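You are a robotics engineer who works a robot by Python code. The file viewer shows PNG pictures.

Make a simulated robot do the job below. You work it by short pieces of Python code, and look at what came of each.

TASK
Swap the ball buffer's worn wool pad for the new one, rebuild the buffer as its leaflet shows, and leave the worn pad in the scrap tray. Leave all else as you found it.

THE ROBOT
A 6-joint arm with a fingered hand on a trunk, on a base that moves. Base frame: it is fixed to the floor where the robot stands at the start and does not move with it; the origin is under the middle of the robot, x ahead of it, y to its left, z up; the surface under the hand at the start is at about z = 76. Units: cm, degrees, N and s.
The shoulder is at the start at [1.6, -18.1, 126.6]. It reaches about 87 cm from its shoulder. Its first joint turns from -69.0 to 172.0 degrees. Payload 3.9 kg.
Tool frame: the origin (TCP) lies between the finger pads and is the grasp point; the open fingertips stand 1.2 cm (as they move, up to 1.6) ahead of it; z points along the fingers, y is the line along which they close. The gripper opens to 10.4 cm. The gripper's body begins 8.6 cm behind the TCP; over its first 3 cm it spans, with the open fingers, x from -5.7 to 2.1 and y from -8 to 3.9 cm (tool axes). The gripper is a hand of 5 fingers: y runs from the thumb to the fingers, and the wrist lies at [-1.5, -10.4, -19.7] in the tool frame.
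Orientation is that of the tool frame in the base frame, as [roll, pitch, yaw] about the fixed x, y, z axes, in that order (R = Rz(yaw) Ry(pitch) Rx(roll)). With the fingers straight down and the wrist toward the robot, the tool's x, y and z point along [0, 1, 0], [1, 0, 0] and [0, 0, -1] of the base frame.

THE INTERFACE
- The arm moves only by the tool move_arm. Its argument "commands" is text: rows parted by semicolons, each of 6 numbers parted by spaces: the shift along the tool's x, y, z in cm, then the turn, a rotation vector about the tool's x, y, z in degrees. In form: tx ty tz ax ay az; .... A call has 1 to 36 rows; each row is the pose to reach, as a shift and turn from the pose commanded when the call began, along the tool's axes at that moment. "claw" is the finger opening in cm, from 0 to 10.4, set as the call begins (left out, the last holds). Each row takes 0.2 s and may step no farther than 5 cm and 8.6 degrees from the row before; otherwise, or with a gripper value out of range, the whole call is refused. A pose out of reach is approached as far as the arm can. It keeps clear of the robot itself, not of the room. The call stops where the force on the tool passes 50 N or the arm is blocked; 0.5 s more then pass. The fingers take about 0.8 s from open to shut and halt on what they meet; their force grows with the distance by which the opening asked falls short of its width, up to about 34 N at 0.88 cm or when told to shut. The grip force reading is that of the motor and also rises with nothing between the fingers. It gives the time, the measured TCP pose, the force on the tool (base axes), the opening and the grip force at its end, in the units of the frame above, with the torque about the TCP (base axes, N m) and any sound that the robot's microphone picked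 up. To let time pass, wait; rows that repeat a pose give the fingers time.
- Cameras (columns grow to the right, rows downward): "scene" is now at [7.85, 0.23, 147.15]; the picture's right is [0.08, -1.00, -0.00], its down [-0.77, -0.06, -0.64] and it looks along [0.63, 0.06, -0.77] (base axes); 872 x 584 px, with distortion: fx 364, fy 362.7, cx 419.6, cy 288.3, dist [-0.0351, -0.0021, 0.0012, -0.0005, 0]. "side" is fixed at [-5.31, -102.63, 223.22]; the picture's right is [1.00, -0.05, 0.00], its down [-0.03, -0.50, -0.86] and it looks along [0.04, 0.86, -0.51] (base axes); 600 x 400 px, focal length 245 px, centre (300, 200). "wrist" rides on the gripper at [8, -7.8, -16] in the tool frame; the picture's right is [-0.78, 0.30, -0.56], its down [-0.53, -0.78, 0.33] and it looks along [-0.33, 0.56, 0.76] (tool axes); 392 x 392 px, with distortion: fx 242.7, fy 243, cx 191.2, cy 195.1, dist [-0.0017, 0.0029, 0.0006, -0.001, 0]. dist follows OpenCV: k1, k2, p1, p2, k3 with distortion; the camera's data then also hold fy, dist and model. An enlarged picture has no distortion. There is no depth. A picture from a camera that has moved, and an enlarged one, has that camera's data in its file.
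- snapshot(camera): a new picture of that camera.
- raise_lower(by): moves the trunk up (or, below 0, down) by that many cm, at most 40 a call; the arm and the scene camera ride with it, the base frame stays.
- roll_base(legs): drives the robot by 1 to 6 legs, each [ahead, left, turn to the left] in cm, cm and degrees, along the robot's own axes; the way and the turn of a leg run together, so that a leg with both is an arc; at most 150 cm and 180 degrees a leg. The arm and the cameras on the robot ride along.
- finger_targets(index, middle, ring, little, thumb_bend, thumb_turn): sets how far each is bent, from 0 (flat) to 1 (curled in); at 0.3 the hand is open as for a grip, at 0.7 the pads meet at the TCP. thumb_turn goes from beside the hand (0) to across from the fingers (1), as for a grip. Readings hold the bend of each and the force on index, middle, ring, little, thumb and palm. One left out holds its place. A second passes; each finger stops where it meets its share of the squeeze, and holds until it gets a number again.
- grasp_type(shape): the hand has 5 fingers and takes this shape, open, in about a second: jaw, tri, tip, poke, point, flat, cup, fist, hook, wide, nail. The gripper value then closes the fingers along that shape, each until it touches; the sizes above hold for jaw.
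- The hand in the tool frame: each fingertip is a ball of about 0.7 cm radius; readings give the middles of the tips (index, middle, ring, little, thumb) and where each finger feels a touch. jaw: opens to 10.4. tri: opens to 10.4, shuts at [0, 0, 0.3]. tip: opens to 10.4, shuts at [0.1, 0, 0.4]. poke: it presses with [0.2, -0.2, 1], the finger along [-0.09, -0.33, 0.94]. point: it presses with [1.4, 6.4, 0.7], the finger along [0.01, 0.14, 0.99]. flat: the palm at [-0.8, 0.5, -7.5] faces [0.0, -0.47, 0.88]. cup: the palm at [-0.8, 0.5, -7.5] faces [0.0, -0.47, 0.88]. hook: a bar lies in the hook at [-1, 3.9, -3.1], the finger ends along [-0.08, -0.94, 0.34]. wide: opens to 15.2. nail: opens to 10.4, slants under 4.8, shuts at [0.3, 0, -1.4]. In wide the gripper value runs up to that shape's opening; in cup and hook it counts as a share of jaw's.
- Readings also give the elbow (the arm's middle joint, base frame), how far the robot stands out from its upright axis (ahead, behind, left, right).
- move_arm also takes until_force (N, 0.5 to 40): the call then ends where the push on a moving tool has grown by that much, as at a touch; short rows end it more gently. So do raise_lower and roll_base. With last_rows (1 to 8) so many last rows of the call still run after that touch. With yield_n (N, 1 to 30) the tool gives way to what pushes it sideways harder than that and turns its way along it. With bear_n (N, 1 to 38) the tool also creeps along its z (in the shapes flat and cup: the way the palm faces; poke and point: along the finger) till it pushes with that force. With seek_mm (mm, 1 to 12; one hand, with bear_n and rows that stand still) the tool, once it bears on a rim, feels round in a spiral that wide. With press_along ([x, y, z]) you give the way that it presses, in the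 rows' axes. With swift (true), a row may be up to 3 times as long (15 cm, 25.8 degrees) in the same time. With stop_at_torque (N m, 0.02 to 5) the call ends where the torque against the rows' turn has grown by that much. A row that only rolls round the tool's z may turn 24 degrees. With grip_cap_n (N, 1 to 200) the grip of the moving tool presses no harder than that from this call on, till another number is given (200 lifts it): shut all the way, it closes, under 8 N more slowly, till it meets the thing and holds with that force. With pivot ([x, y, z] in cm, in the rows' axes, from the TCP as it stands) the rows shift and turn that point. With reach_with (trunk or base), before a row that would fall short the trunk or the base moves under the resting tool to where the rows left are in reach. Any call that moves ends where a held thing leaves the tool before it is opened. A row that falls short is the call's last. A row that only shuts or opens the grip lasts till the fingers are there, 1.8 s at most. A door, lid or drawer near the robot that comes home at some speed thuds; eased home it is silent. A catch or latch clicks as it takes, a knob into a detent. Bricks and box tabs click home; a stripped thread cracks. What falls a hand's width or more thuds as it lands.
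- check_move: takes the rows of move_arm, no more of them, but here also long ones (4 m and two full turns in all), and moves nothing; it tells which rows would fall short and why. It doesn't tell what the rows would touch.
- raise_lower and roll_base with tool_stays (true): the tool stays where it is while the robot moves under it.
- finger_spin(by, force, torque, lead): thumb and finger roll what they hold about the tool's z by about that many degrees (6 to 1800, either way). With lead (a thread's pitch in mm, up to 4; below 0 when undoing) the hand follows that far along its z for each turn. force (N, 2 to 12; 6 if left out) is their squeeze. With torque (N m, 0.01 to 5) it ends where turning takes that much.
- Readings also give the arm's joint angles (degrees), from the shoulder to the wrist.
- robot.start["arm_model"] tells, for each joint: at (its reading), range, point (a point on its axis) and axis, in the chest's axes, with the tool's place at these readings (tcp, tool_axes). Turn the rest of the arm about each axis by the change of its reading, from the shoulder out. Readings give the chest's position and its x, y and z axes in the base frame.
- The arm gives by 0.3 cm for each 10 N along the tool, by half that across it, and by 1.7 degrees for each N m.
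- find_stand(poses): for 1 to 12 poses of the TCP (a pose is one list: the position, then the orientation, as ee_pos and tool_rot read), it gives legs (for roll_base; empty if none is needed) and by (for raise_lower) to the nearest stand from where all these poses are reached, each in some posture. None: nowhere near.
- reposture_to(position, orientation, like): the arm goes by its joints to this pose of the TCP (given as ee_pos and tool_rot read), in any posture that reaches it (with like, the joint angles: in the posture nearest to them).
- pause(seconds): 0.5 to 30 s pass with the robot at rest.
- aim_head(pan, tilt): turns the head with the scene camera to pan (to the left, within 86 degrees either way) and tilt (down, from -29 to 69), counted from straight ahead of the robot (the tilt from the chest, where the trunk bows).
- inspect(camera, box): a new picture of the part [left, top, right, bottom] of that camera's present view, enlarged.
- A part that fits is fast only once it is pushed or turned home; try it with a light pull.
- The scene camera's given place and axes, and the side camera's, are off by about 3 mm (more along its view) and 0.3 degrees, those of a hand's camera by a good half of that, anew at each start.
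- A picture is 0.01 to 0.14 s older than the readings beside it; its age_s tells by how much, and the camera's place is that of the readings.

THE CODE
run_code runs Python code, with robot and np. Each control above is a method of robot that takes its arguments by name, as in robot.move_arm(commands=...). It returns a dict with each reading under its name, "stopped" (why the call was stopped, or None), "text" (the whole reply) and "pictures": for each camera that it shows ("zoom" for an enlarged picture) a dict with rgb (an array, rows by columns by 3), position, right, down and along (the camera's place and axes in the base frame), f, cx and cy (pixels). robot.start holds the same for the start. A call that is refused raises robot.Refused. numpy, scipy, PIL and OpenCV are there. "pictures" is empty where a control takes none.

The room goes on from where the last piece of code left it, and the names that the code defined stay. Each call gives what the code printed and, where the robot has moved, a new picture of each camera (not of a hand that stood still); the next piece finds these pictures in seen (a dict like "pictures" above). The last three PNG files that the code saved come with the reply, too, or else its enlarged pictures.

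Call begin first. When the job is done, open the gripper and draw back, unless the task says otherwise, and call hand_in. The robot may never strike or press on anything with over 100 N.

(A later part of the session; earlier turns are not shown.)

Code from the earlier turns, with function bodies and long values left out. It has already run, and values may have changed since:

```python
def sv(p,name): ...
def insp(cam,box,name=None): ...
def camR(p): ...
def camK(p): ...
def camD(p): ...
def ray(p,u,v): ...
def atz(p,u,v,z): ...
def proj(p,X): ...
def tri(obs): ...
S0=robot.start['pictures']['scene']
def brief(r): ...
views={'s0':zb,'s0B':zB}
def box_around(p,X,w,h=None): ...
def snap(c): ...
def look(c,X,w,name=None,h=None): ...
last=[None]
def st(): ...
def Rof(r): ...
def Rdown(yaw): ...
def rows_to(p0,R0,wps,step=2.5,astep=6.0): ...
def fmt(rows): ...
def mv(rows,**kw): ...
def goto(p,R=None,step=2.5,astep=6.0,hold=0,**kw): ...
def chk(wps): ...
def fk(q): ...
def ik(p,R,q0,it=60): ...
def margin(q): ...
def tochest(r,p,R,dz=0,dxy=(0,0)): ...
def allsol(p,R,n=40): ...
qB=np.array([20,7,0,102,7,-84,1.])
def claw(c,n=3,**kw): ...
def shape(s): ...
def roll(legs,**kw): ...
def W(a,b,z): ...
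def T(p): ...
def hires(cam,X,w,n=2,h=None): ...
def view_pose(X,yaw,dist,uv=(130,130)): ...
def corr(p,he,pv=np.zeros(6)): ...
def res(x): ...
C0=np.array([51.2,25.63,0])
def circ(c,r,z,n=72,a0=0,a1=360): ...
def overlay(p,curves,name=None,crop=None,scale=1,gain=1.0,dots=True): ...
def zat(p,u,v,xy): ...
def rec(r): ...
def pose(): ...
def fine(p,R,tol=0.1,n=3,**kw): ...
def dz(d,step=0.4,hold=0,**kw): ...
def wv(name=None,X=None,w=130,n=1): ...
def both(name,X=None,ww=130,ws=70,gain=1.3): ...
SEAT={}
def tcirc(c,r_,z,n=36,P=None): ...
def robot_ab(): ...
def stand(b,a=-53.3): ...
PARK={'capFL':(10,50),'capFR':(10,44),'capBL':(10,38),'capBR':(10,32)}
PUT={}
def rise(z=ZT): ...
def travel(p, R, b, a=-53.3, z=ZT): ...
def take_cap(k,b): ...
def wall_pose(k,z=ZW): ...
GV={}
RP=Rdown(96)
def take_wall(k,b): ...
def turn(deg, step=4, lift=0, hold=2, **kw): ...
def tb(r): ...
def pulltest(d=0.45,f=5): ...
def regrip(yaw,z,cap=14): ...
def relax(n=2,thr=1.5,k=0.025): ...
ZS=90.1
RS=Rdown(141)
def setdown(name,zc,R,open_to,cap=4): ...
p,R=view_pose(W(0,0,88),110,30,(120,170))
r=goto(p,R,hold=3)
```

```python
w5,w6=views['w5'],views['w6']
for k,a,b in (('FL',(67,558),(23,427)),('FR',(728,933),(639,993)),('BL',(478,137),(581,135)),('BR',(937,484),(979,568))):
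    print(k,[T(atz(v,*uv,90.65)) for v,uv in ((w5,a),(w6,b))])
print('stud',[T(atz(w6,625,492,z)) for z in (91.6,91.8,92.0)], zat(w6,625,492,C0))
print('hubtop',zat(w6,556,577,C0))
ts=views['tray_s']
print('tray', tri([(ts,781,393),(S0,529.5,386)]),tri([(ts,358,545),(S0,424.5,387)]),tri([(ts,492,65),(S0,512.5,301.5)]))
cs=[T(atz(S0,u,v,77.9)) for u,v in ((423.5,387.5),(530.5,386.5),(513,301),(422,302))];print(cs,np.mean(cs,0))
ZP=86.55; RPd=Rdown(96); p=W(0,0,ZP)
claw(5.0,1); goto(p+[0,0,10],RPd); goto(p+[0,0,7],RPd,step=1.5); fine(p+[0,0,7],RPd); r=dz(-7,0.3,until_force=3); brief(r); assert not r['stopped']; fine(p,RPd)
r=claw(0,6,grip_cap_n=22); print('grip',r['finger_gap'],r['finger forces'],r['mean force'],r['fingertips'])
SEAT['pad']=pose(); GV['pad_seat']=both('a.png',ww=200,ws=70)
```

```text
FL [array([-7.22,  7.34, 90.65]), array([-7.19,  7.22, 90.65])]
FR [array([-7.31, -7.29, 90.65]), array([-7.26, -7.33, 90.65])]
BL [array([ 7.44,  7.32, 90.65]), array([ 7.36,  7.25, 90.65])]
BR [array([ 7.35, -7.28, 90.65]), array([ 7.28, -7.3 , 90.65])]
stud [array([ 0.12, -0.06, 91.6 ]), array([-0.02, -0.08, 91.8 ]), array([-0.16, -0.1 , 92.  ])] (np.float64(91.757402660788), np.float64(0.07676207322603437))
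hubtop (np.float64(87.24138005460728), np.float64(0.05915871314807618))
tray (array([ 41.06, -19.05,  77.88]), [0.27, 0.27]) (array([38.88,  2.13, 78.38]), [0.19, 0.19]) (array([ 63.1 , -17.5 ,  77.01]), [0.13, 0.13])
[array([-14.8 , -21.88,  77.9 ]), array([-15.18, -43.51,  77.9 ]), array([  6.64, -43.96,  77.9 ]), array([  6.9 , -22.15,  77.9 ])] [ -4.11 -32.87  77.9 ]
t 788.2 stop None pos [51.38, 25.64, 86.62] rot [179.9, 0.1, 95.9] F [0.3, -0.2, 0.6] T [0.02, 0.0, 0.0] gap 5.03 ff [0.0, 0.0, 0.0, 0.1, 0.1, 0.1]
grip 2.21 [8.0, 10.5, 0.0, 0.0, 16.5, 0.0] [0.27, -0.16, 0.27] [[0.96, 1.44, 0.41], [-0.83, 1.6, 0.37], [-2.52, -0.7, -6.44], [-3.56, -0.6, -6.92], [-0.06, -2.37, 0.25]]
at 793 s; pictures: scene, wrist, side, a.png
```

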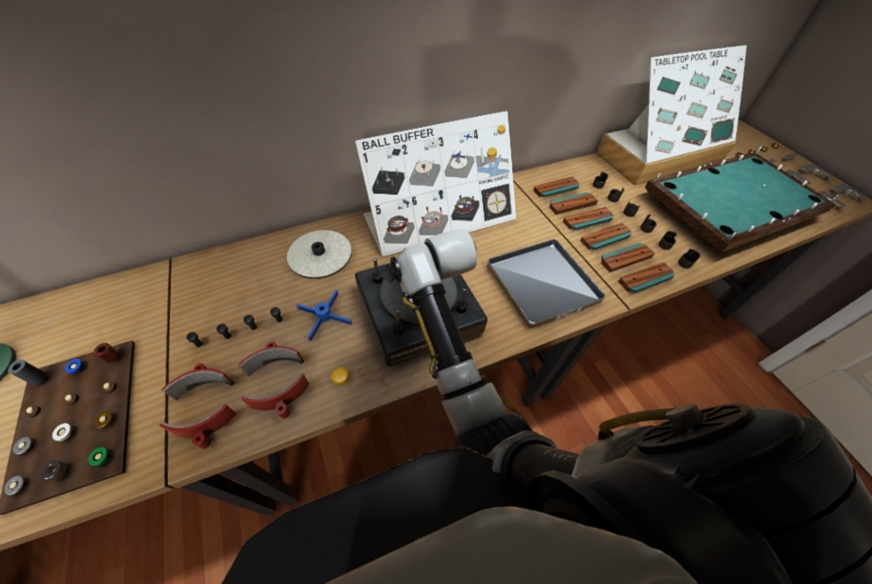

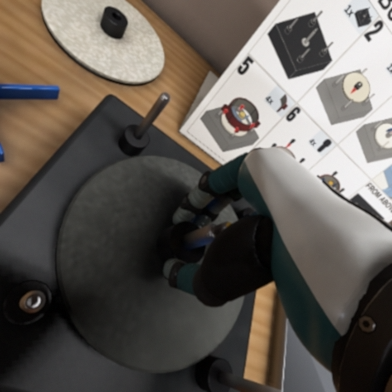

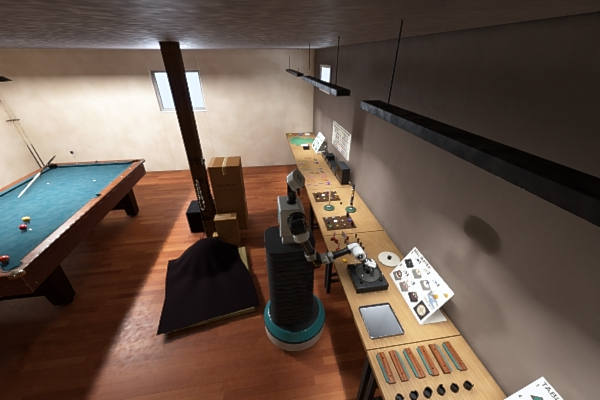

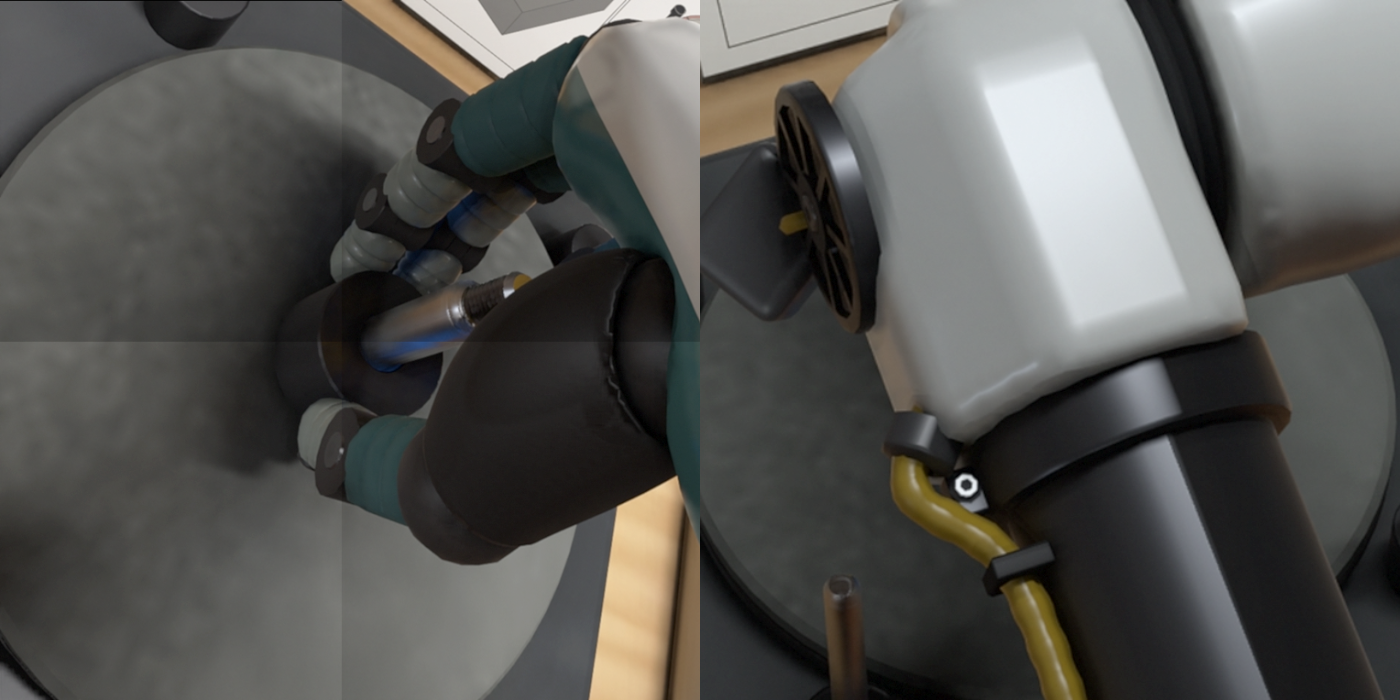

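```python
r=dz(0.8,0.1,hold=2,until_force=12); tb(r); assert not r['stopped']
for d in (2,2.5,3):
    r=relax(); r=dz(d,0.2,hold=2,until_force=7); tb(r); assert not r['stopped']
r=dz(4,0.4,hold=2,until_force=7); tb(r); print(r['fingertips'])
GV['pad_up']=both('b.png',X=W(0,0,94),ww=260,ws=110)
insp('side',[340,230,400,290],'c.png');
```

```text
[51.33, 25.71, 87.1] [179.8, -0.6, 95.9] F [2.73, 1.64, -3.43] T [0.04, -0.08, 0.01] gap 1.92 [9.9, 12.7, 0.0, 0.0, 19.2, 0.0] []
[51.49, 25.77, 89.2] [179.8, -0.6, 95.9] F [-0.63, -2.0, -2.48] T [0.01, 0.0, -0.01] gap 1.9 [9.8, 14.6, 0.0, 0.0, 20.3, 0.0] []
[51.45, 25.66, 91.6] [179.8, -0.7, 95.9] F [0.09, 2.54, -2.68] T [0.08, -0.05, -0.04] gap 1.9 [6.9, 13.0, 0.0, 0.0, 20.3, 0.1] []
[51.51, 25.84, 94.77] [179.8, -0.6, 95.9] F [-0.29, -0.12, -1.91] T [-0.02, 0.0, -0.01] gap 1.95 [9.4, 13.9, 0.0, 0.1, 20.6, 0.0] []
[51.59, 25.84, 98.83] [179.8, -0.6, 95.9] F [-0.05, 0.2, -1.56] T [0.01, 0.0, -0.02] gap 1.94 [8.5, 14.5, 0.1, 0.1, 20.5, 0.1] []
[[0.79, 1.4, 0.4], [-1.03, 1.49, 0.39], [-2.48, -0.3, -6.44], [-3.69, -0.54, -6.99], [0.04, -2.43, 0.21]]
at 811 s; pictures: scene, wrist, side, b.png, c.png
```

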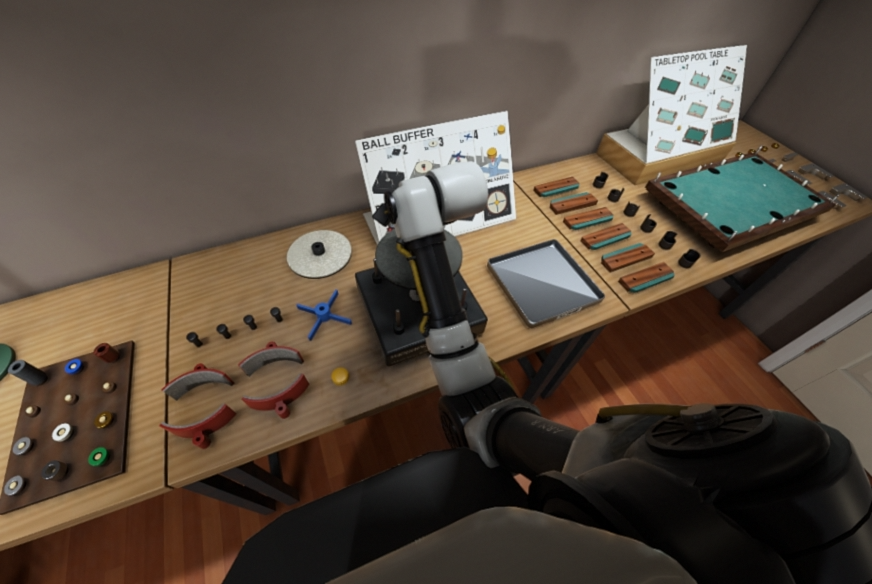

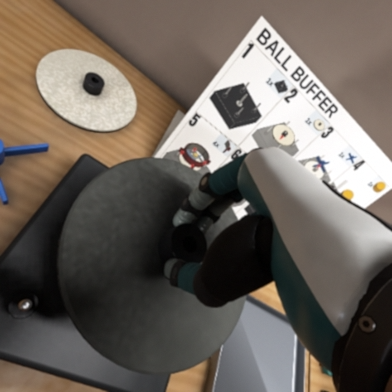

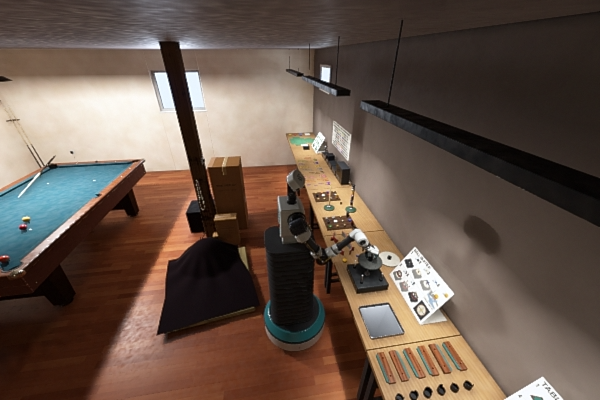

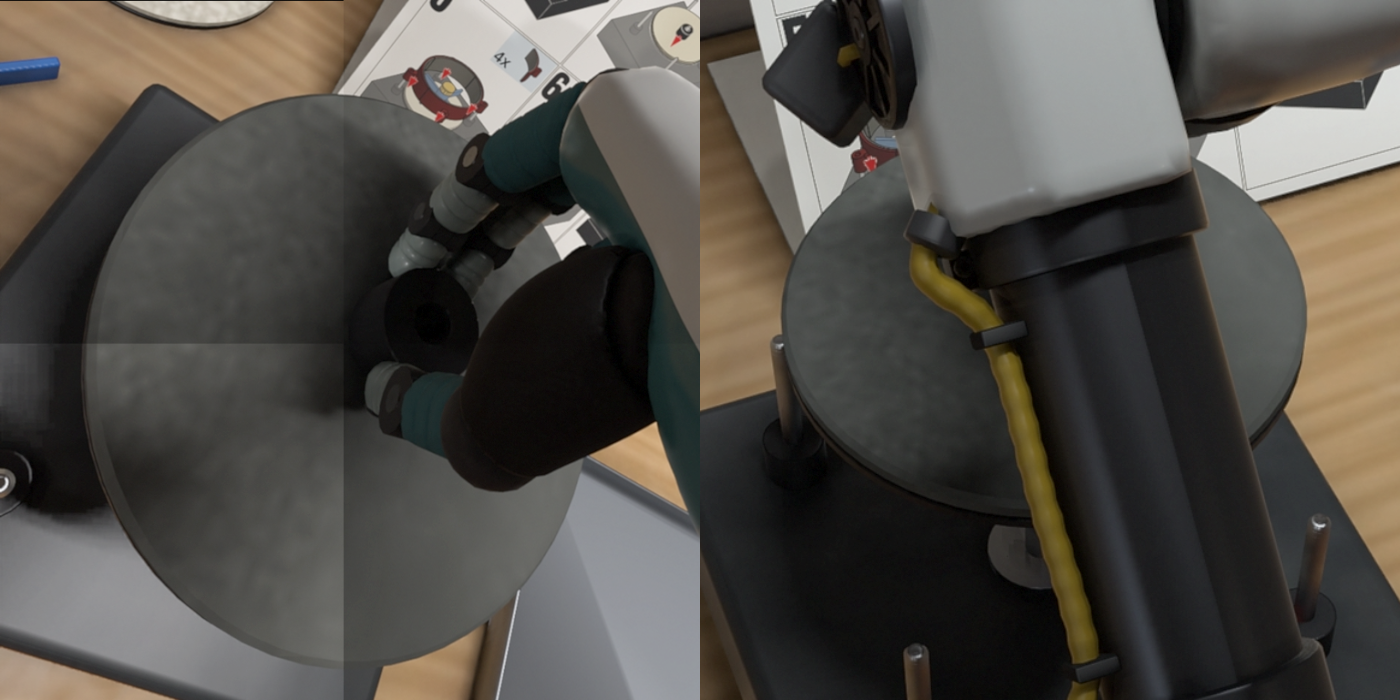

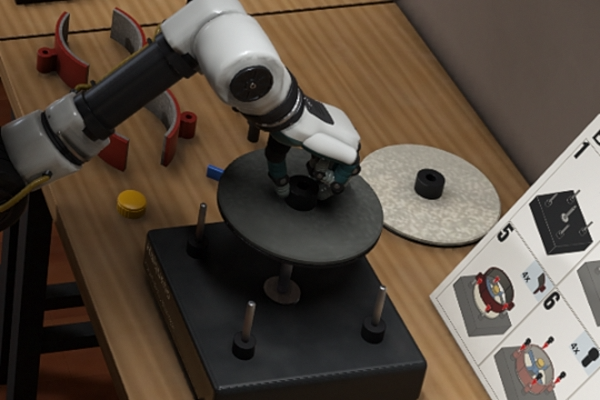

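```python
PARK['old']=(-3.6,-33.2)
travel(W(*PARK['old'],90),RPd,2,z=99); print(last[0]['joint angles'])
r=goto(W(*PARK['old'],82),RPd,step=0.5,until_force=5); tb(r)
look('scene',W(*PARK['old'],78),170,'a.png'); insp('side',[350,290,420,350],'b.png');
```

```text
[16.6, 29.7, 0.0, 112.0, 27.2, -88.0, 10.8]
[51.12, -7.93, 82.01] [180.0, 0.1, 96.2] F [0.9, 0.6, -2.0] T [-0.03, 0.01, 0.01] gap 1.94 [8.4, 15.7, 0.0, 0.1, 21.4, 0.0] []
at 823 s; pictures: scene, wrist, side, a.png, b.png
```

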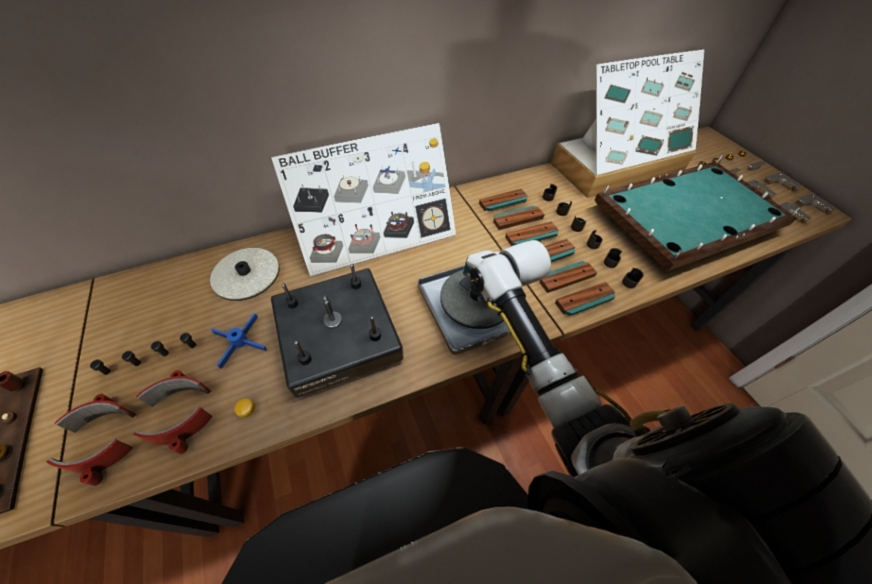

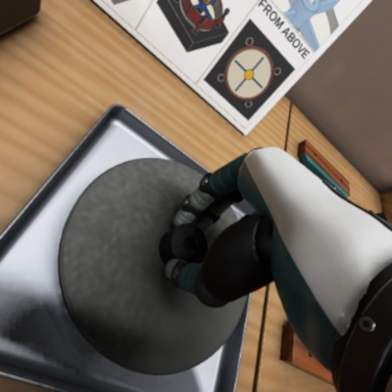

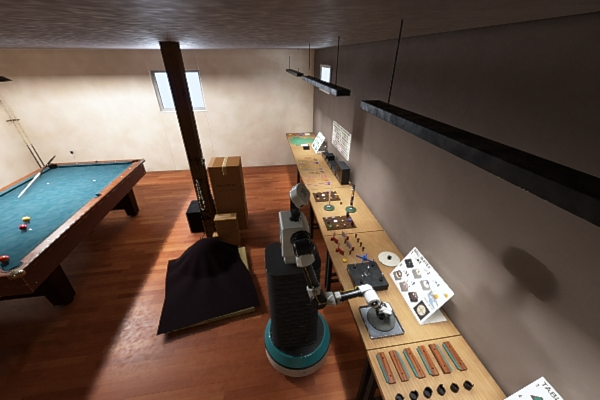

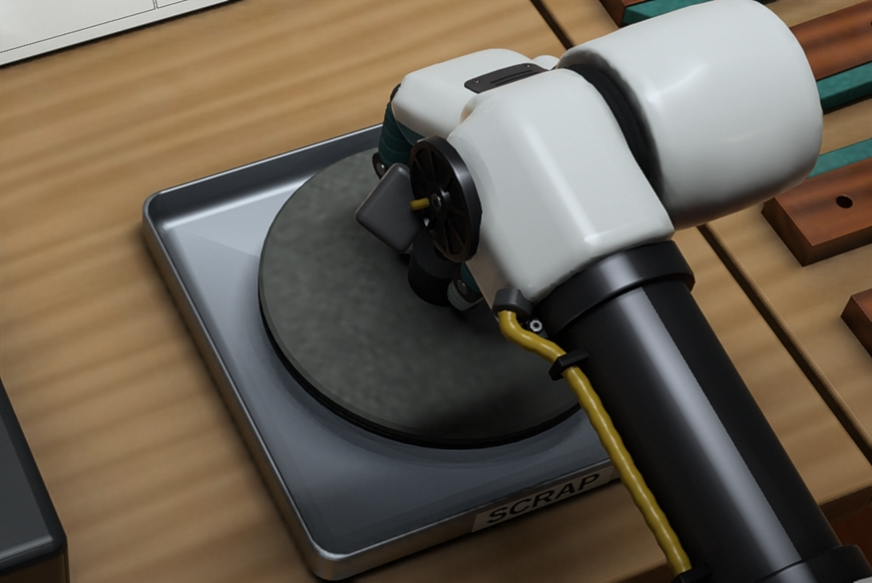

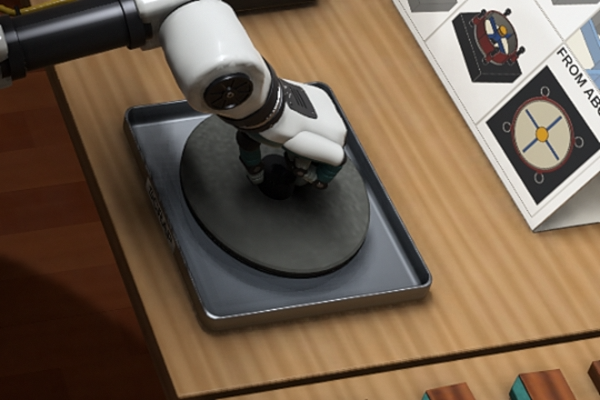

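```python
r=dz(-2.0,0.2,until_force=3); tb(r); assert not r['stopped']
r=dz(-2.0,0.1,until_force=3); tb(r)
for i in range(4):
    r=dz(-0.08,0.1,hold=3); print('  seat',r['ee_pos'],r.get('mean force'))
    if r['mean force'][2]>0.7: break
PUT['old']=pose()
claw(0,3,grip_cap_n=4); r=claw(5,5); tb(r); dz(5,0.5,until_force=3)
goto(W(0,-15,99),RPd)
look('scene',W(*PARK['old'],78),170,'a.png');
```

```text
[51.12, -7.74, 79.89] [180.0, 0.2, 96.2] F [0.8, 0.3, -0.9] T [-0.01, -0.02, -0.04] gap 1.94 [8.4, 15.7, 0.1, 0.0, 21.3, 0.0] []
STOP stopped in row 8: the force on the tool changed by as much as was asked; the commanded pose now lies on the row's line, as far along as the tool got
[51.06, -7.81, 79.5] [179.9, 0.1, 96.2] F [-0.2, 0.3, 0.6] T [0.0, -0.03, 0.0] gap 1.94 [8.6, 15.4, 0.0, 0.0, 21.4, 0.0] []
  seat [51.06, -7.82, 79.5] [-0.28, 0.39, -0.78]
  seat [51.08, -7.83, 79.39] [-0.26, -0.55, 1.0]
[50.95, -7.68, 79.45] [180.0, 0.2, 96.2] F [0.26, 0.03, 0.62] T [-0.01, -0.01, -0.03] gap 5.02 [0.1, 0.0, 0.1, 0.0, 0.2, 0.0] []
at 838 s; pictures: scene, wrist, side, a.png
```

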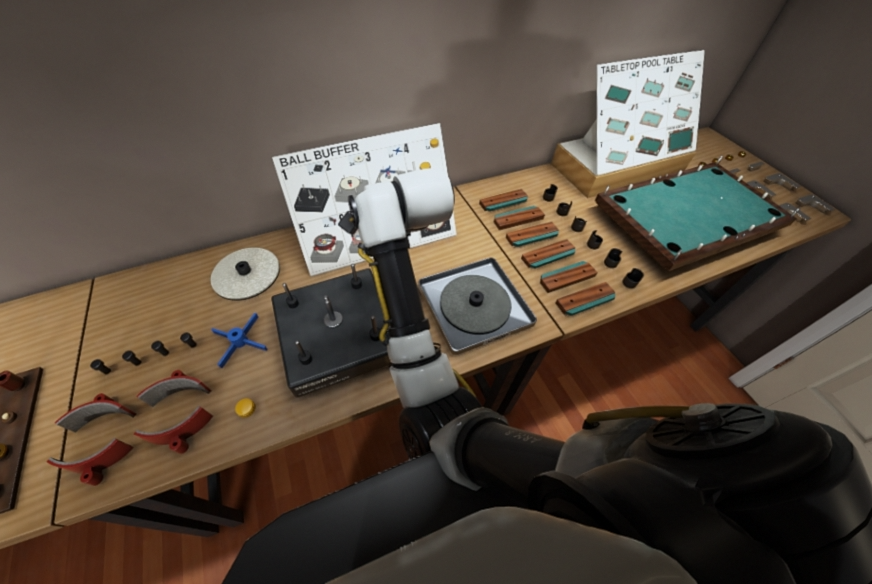

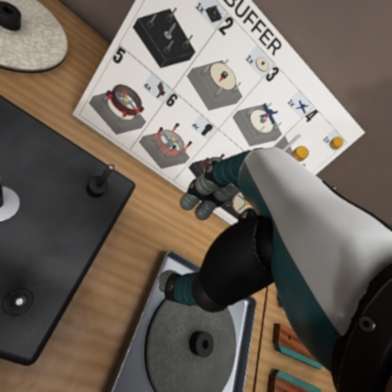

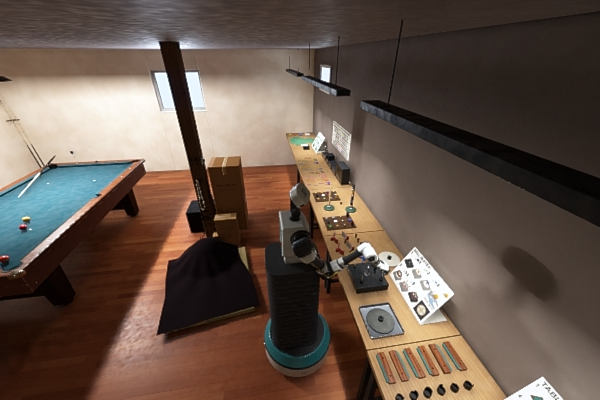

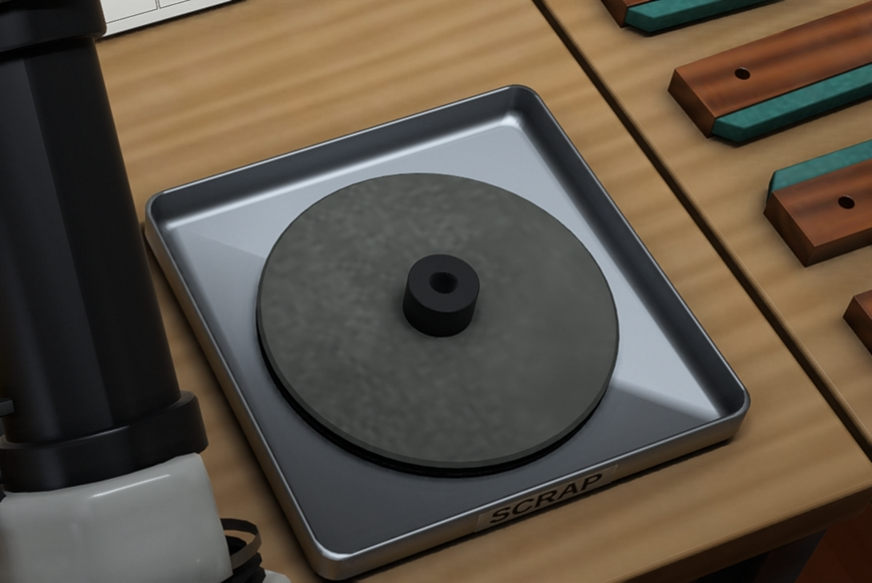

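```python
pv=look('scene',W(27.4,18.8,78),70,'a.png')
print(T(atz(views['w3'],958,186,79.3)))
for zr in (-50,-45,-40,-35,-30,-25):
    row=[]
    for x in (68,70,72,74,76,78):
        q,e=ik(np.array([x,-18,zr]),Rdown(90),qB); row.append('%3d/%3d'%(margin(q),q[3]) if e<0.05 else '   --  ')
    print(zr,row)
pp=W(27.4,18.8,78.7)
print(robot.find_stand(poses=[list(map(float,pp))+[180,0,96],list(map(float,pp+[0,0,12]))+[180,0,96]])['text'])
```

```text
[28.15 18.52 79.3 ]
-50 [' 18/ 40', ' 18/ 23', '   --  ', '   --  ', '   --  ', '   --  ']
-45 [' 18/ 53', ' 18/ 43', ' 18/ 29', '   --  ', '   --  ', '   --  ']
-40 [' 17/ 62', ' 18/ 53', ' 18/ 43', ' 18/ 28', '   --  ', '   --  ']
-35 [' 17/ 68', ' 17/ 60', ' 18/ 52', ' 18/ 40', ' 18/ 22', '   --  ']
-30 [' 17/ 72', ' 17/ 65', ' 18/ 57', ' 18/ 47', ' 18/ 34', '   --  ']
-25 [' 17/ 75', ' 17/ 68', ' 17/ 60', ' 18/ 51', ' 18/ 39', ' 13/ 15']
legs: [[15.0, 30.0, 0.0]]
by: -20.0
at 838 s; pictures: scene, wrist, side, a.png
```

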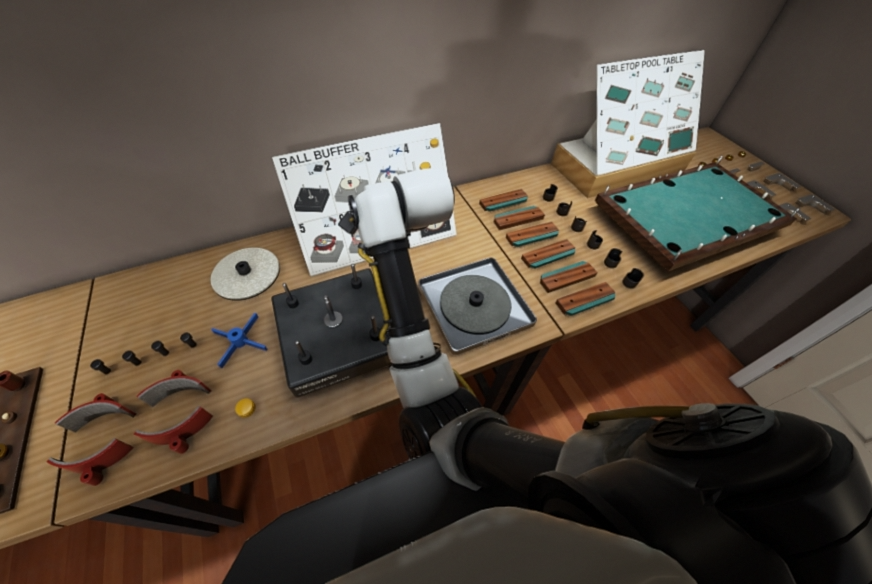

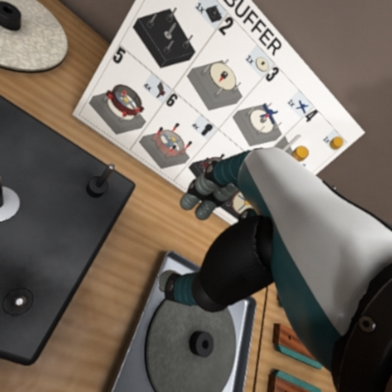

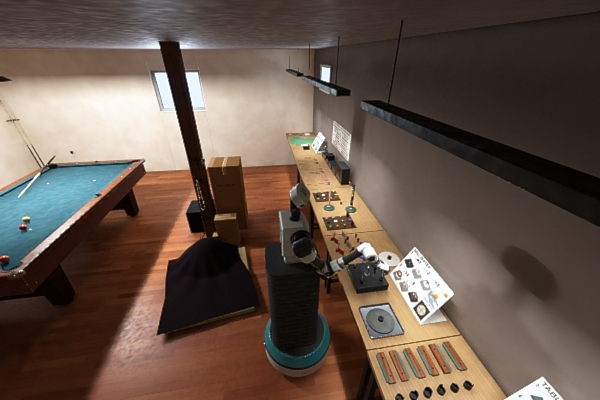

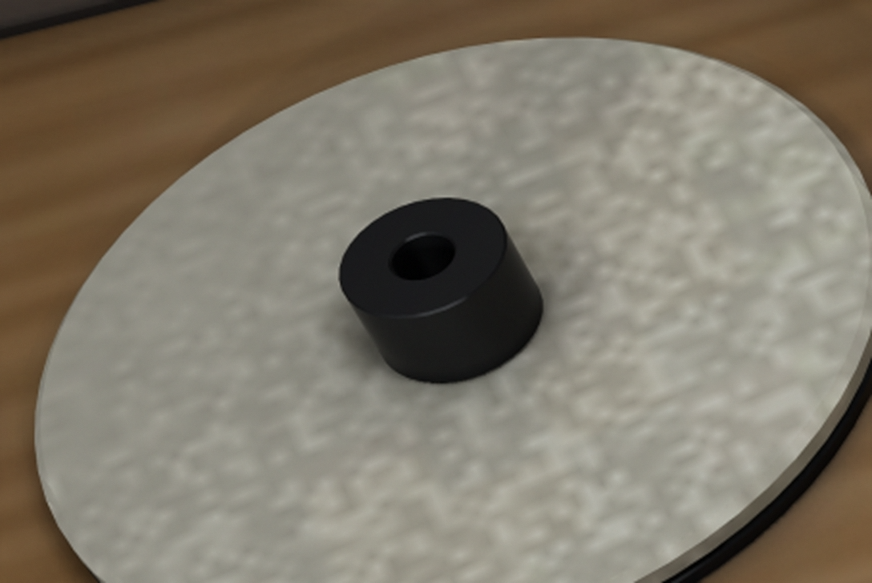

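```python
print('foot',T(atz(S0,222,472,0)),T(atz(S0,216,478,0)),T(atz(S0,205,450,0)))
travel(W(10,18.6,95),RPd,36.6,z=99); goto(W(10,18.6,95),RPd)
robot.aim_head(pan=25,tilt=65); sc=snap('scene'); sv(sc,'a.png')
sd=insp('side',[260,250,380,350],'b.png')
```

```text
foot [-12.36  53.4    0.  ] [-14.44  55.04   0.  ] [-4.32 62.61  0.  ]
at 845 s; pictures: scene, wrist, side, a.png, b.png
```

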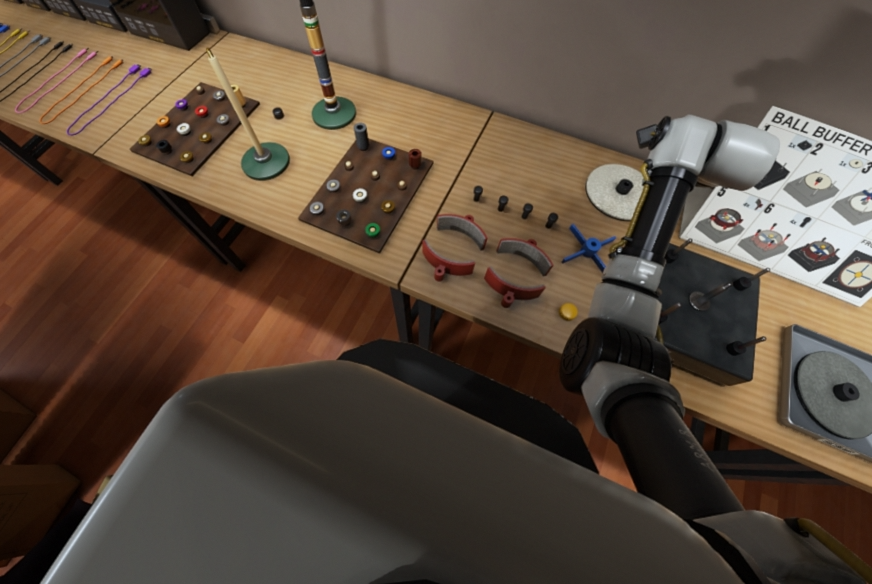

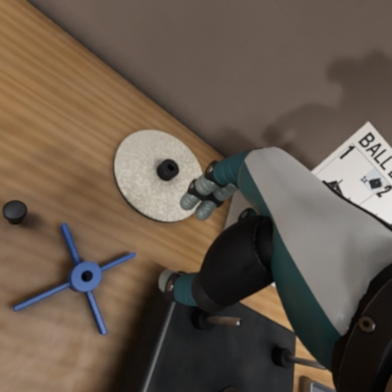

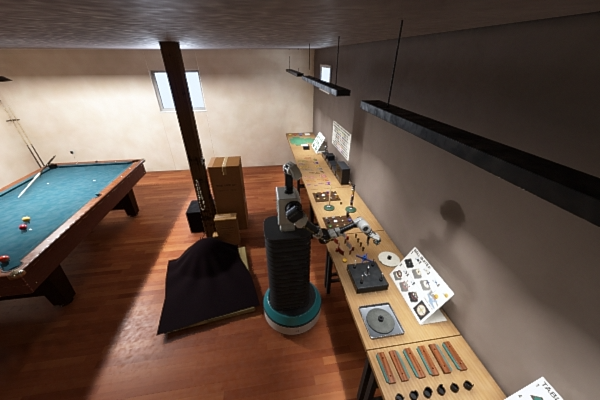

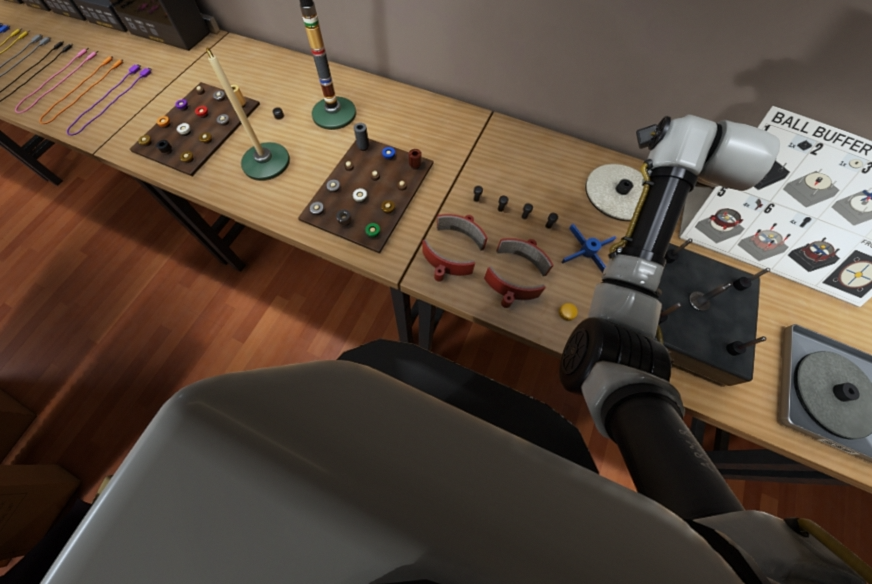

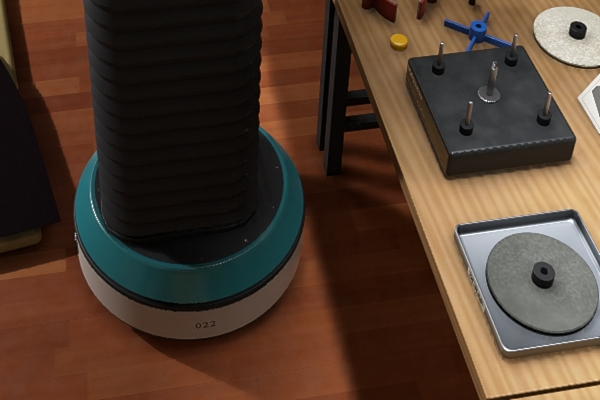

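```python
robot.aim_head(pan=-22,tilt=52)
r=goto(W(10,21,93),RPd); r=stand(34,-43); print(r['text'][:400]); print(robot_ab(),T(r['ee_pos']))
r=goto(W(21,18.6,88),RPd,step=1,until_force=6); assert not r['stopped']
r=robot.raise_lower(by=-14,tool_stays=True); last[0]=r; print(r['text'])
views['p1']=wv('a.png',X=W(27.8,18.6,78.5),w=110,n=2)
insp('side',[290,215,420,315],'b.png');
```

```text
t: 849.8
ee_pos: [69.48, 46.03, 92.87]
tool_rot: [179.8, 0.1, 96.1]
ft_force: [-0.6, 0.1, 0.2]
ft_torque: [0.0, 0.04, -0.02]
finger_gap: 5.0
finger_force: 0.1
shape: tri
bend: [0.5, 0.5, 0.95, 0.97, 0.51, 1.0]
finger forces: [0.1, 0.0, 0.0, 0.0, 0.0, 0.1]
fingertips: [[0.87, 3.18, 0.49], [-0.84, 3.28, 0.4], [-2.48, -0.68, -5.54], [-3.72, -0.82, -6.18], [0.0, -3.31, 0.29]]
joint angles: [36.5, -9.8
[-42.78  33.87] [20.31 18.38 92.87]
t: 855.1
ee_pos: [70.02, 46.22, 88.29]
tool_rot: [179.8, 0.1, 96.1]
ft_force: [-0.1, -0.3, 0.3]
ft_torque: [-0.01, -0.01, -0.02]
finger_gap: 5.0
finger_force: 0.1
shape: tri
bend: [0.5, 0.5, 0.95, 0.97, 0.51, 1.0]
finger forces: [0.0, 0.0, 0.0, 0.1, 0.0, 0.1]
fingertips: [[0.87, 3.18, 0.49], [-0.84, 3.28, 0.4], [-2.48, -0.68, -5.54], [-3.72, -0.82, -6.18], [0.0, -3.31, 0.29]]
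joint angles: [46.3, -11.7, 0.0, 86.2, -11.8, -89.4, 0.6]
elbow: [33.05, 46.13, 92.4]
trunk travel left (down, up): [-25.9, 19.8]
robot x, y, heading: [5.1, 54.85, 6.0]
stands out: [70.4, 30.3, 28.9, 28.4]
chest position: [4.97, 54.6, 115.36]
chest axes: [[0.9889, 0.1044, -0.1057], [-0.1049, 0.9945, 0.0015], [0.1053, 0.0096, 0.9944]]
head pan, tilt: [-21.9, 52.0]
at 855 s; pictures: scene, wrist, side, a.png, b.png
```

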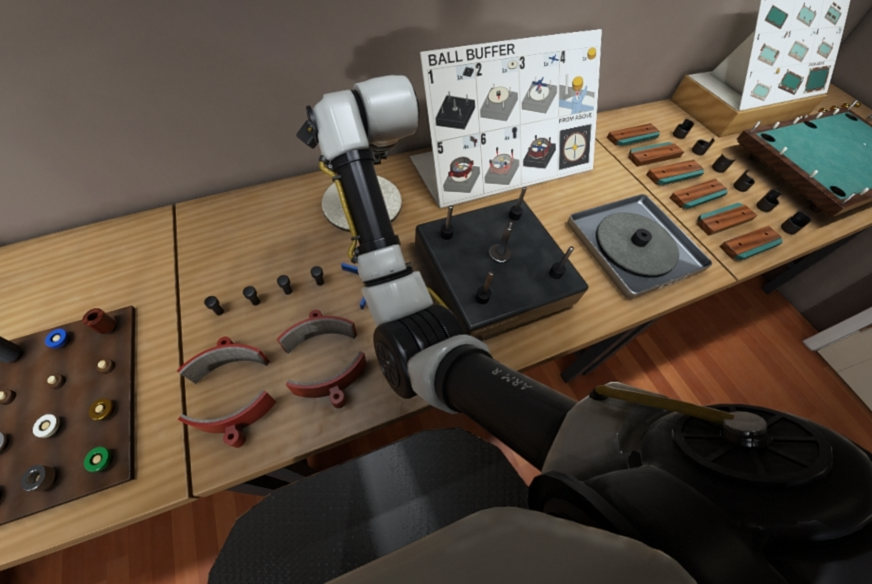

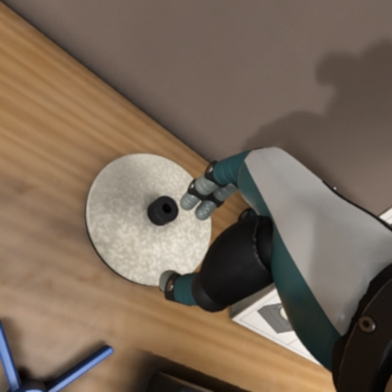

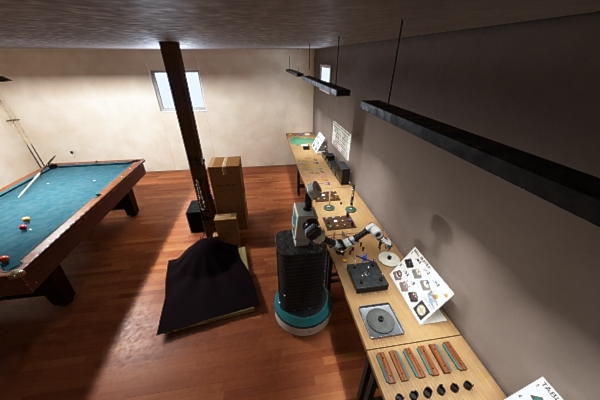

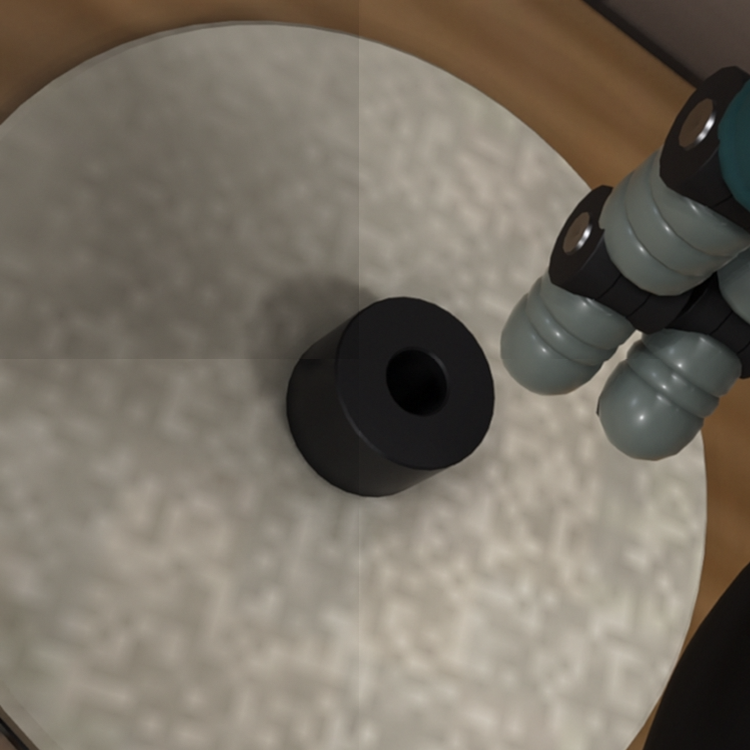

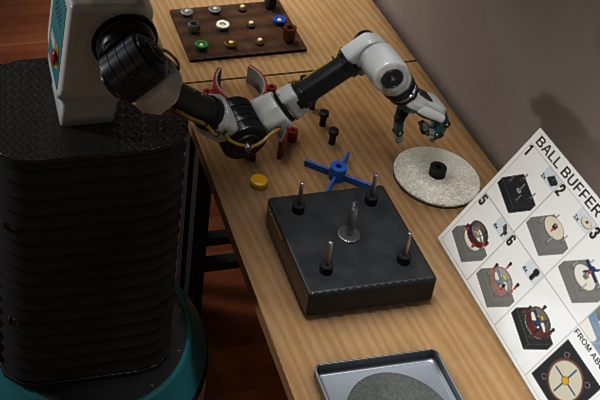

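```python
r=goto(W(27.5,18.6,85),RPd,step=1,until_force=6,hold=2); st(); print(last[0]['elbow'],last[0]['joint angles'])
views['p2']=wv('a.png',X=W(27.8,18.6,78.5),w=110,n=2)
X,e=tri([(views['p1'],416,381),(views['w3'],958,186)]); print(X,T(X),e)
print([T(atz(views['p1'],416,381,z)) for z in (79.3,79.6)])
overlay(views['p2'],[circ(X,1.6,X[2],48),circ(X,0.6,X[2],24),circ(X,1.6,X[2]-2.2,48)],'a.png',gain=1.6);
```

```text
[36.28, 44.79, 95.63] [54.8, -9.0, 0.0, 63.0, -9.1, -75.3, 4.2]
[76.67 46.58 79.75] [27.52 18.17 79.75] [0.1, 0.1]
[array([27.68, 18.07, 79.3 ]), array([27.5 , 18.17, 79.6 ])]
at 859 s; pictures: scene, wrist, side, a.png
```

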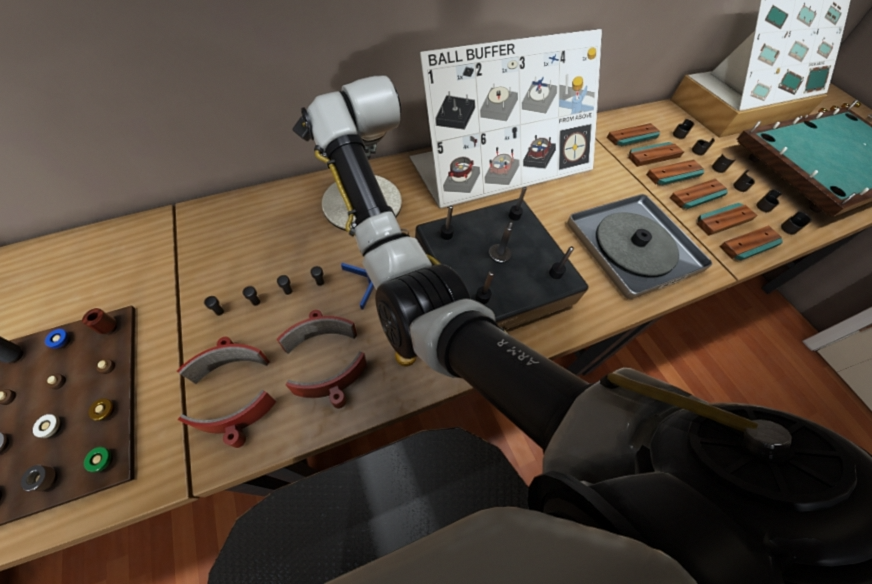

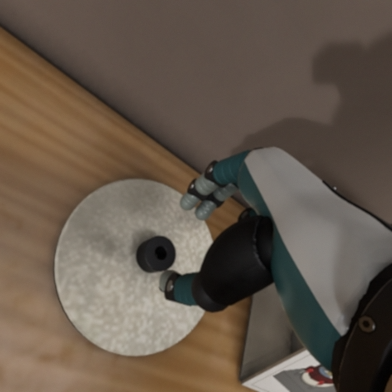

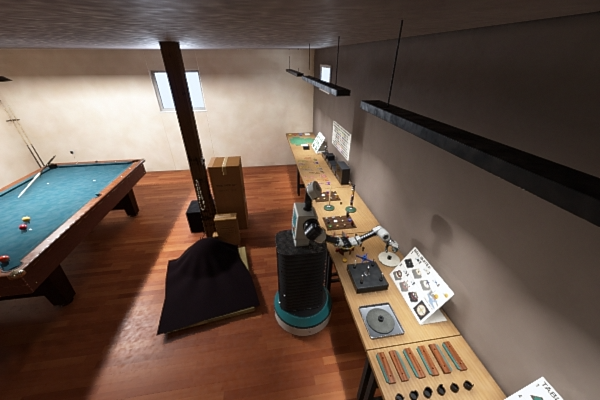

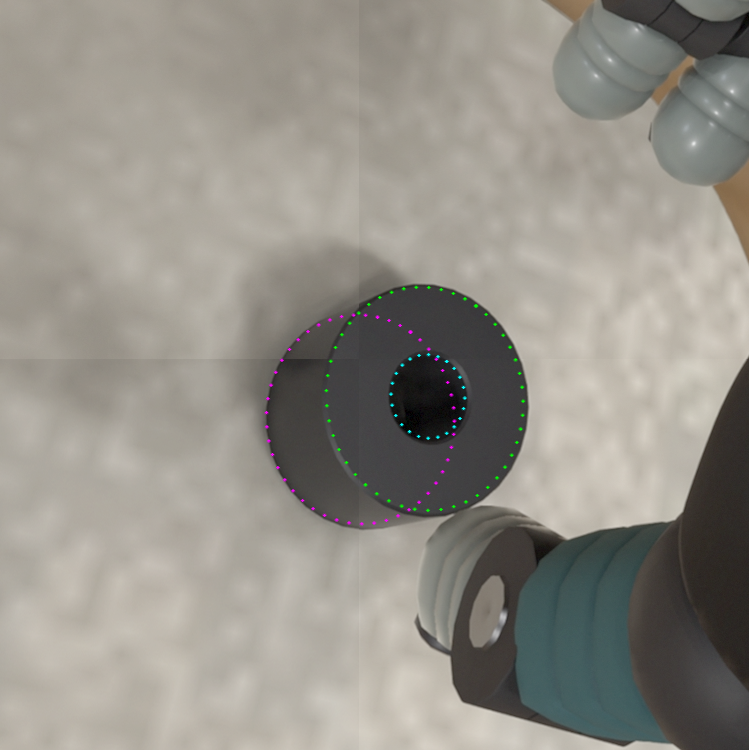

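```python
p=np.array([X[0]-0.02,X[1]-0.02,79.05]); NEWPAD=p.copy()
goto(p+[0,0,2.5],RPd,step=1); fine(p+[0,0,2.5],RPd); r=dz(-2.5,0.25,until_force=3); brief(r); assert not r['stopped']; fine(p,RPd,n=2)
r=claw(0,6,grip_cap_n=22); print('grip',r['finger_gap'],r['finger forces'],r['mean force'],r['fingertips'])
GV['new_grip']=wv('a.png',w=260,n=2); P_ng=pose(); print(P_ng[0])
r=dz(3,0.2,hold=2,until_force=8); tb(r)
r=robot.raise_lower(by=14); last[0]=r; tb(r); print(r['elbow'],r['joint angles'])
GV['new_up']=wv('b.png',w=260,n=2)
```

```text
t 864.8 stop None pos [76.72, 46.73, 78.94] rot [179.9, 0.1, 96.1] F [-1.2, 0.0, -0.4] T [-0.03, 0.0, 0.01] gap 5.0 ff [0.1, 0.0, 0.1, 0.0, 0.1, 0.1]
grip 2.21 [6.0, 8.2, 0.0, 0.0, 14.7, 0.0] [0.21, 0.04, -0.03] [[0.91, 1.53, 0.41], [-0.94, 1.85, 0.43], [-2.49, -0.57, -6.42], [-3.56, -0.6, -6.96], [0.11, -2.27, 0.33]]
[76.64 46.49 78.9 ]
[76.59, 46.48, 82.12] [180.0, -0.1, 96.0] F [-0.24, 0.04, -1.68] T [0.0, 0.03, 0.01] gap 1.96 [9.8, 11.1, 0.0, 0.0, 20.7, 0.0] []
[76.72, 46.39, 95.82] [179.9, -0.2, 96.0] F [0.1, -0.9, -1.6] T [-0.01, -0.03, 0.0] gap 1.96 [9.9, 11.9, 0.0, 0.0, 21.6, 0.0] []
[35.33, 44.06, 111.88] [53.1, -7.5, 0.0, 49.3, -8.0, -64.9, 5.4]
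at 875 s; pictures: scene, wrist, side, a.png, b.png
```

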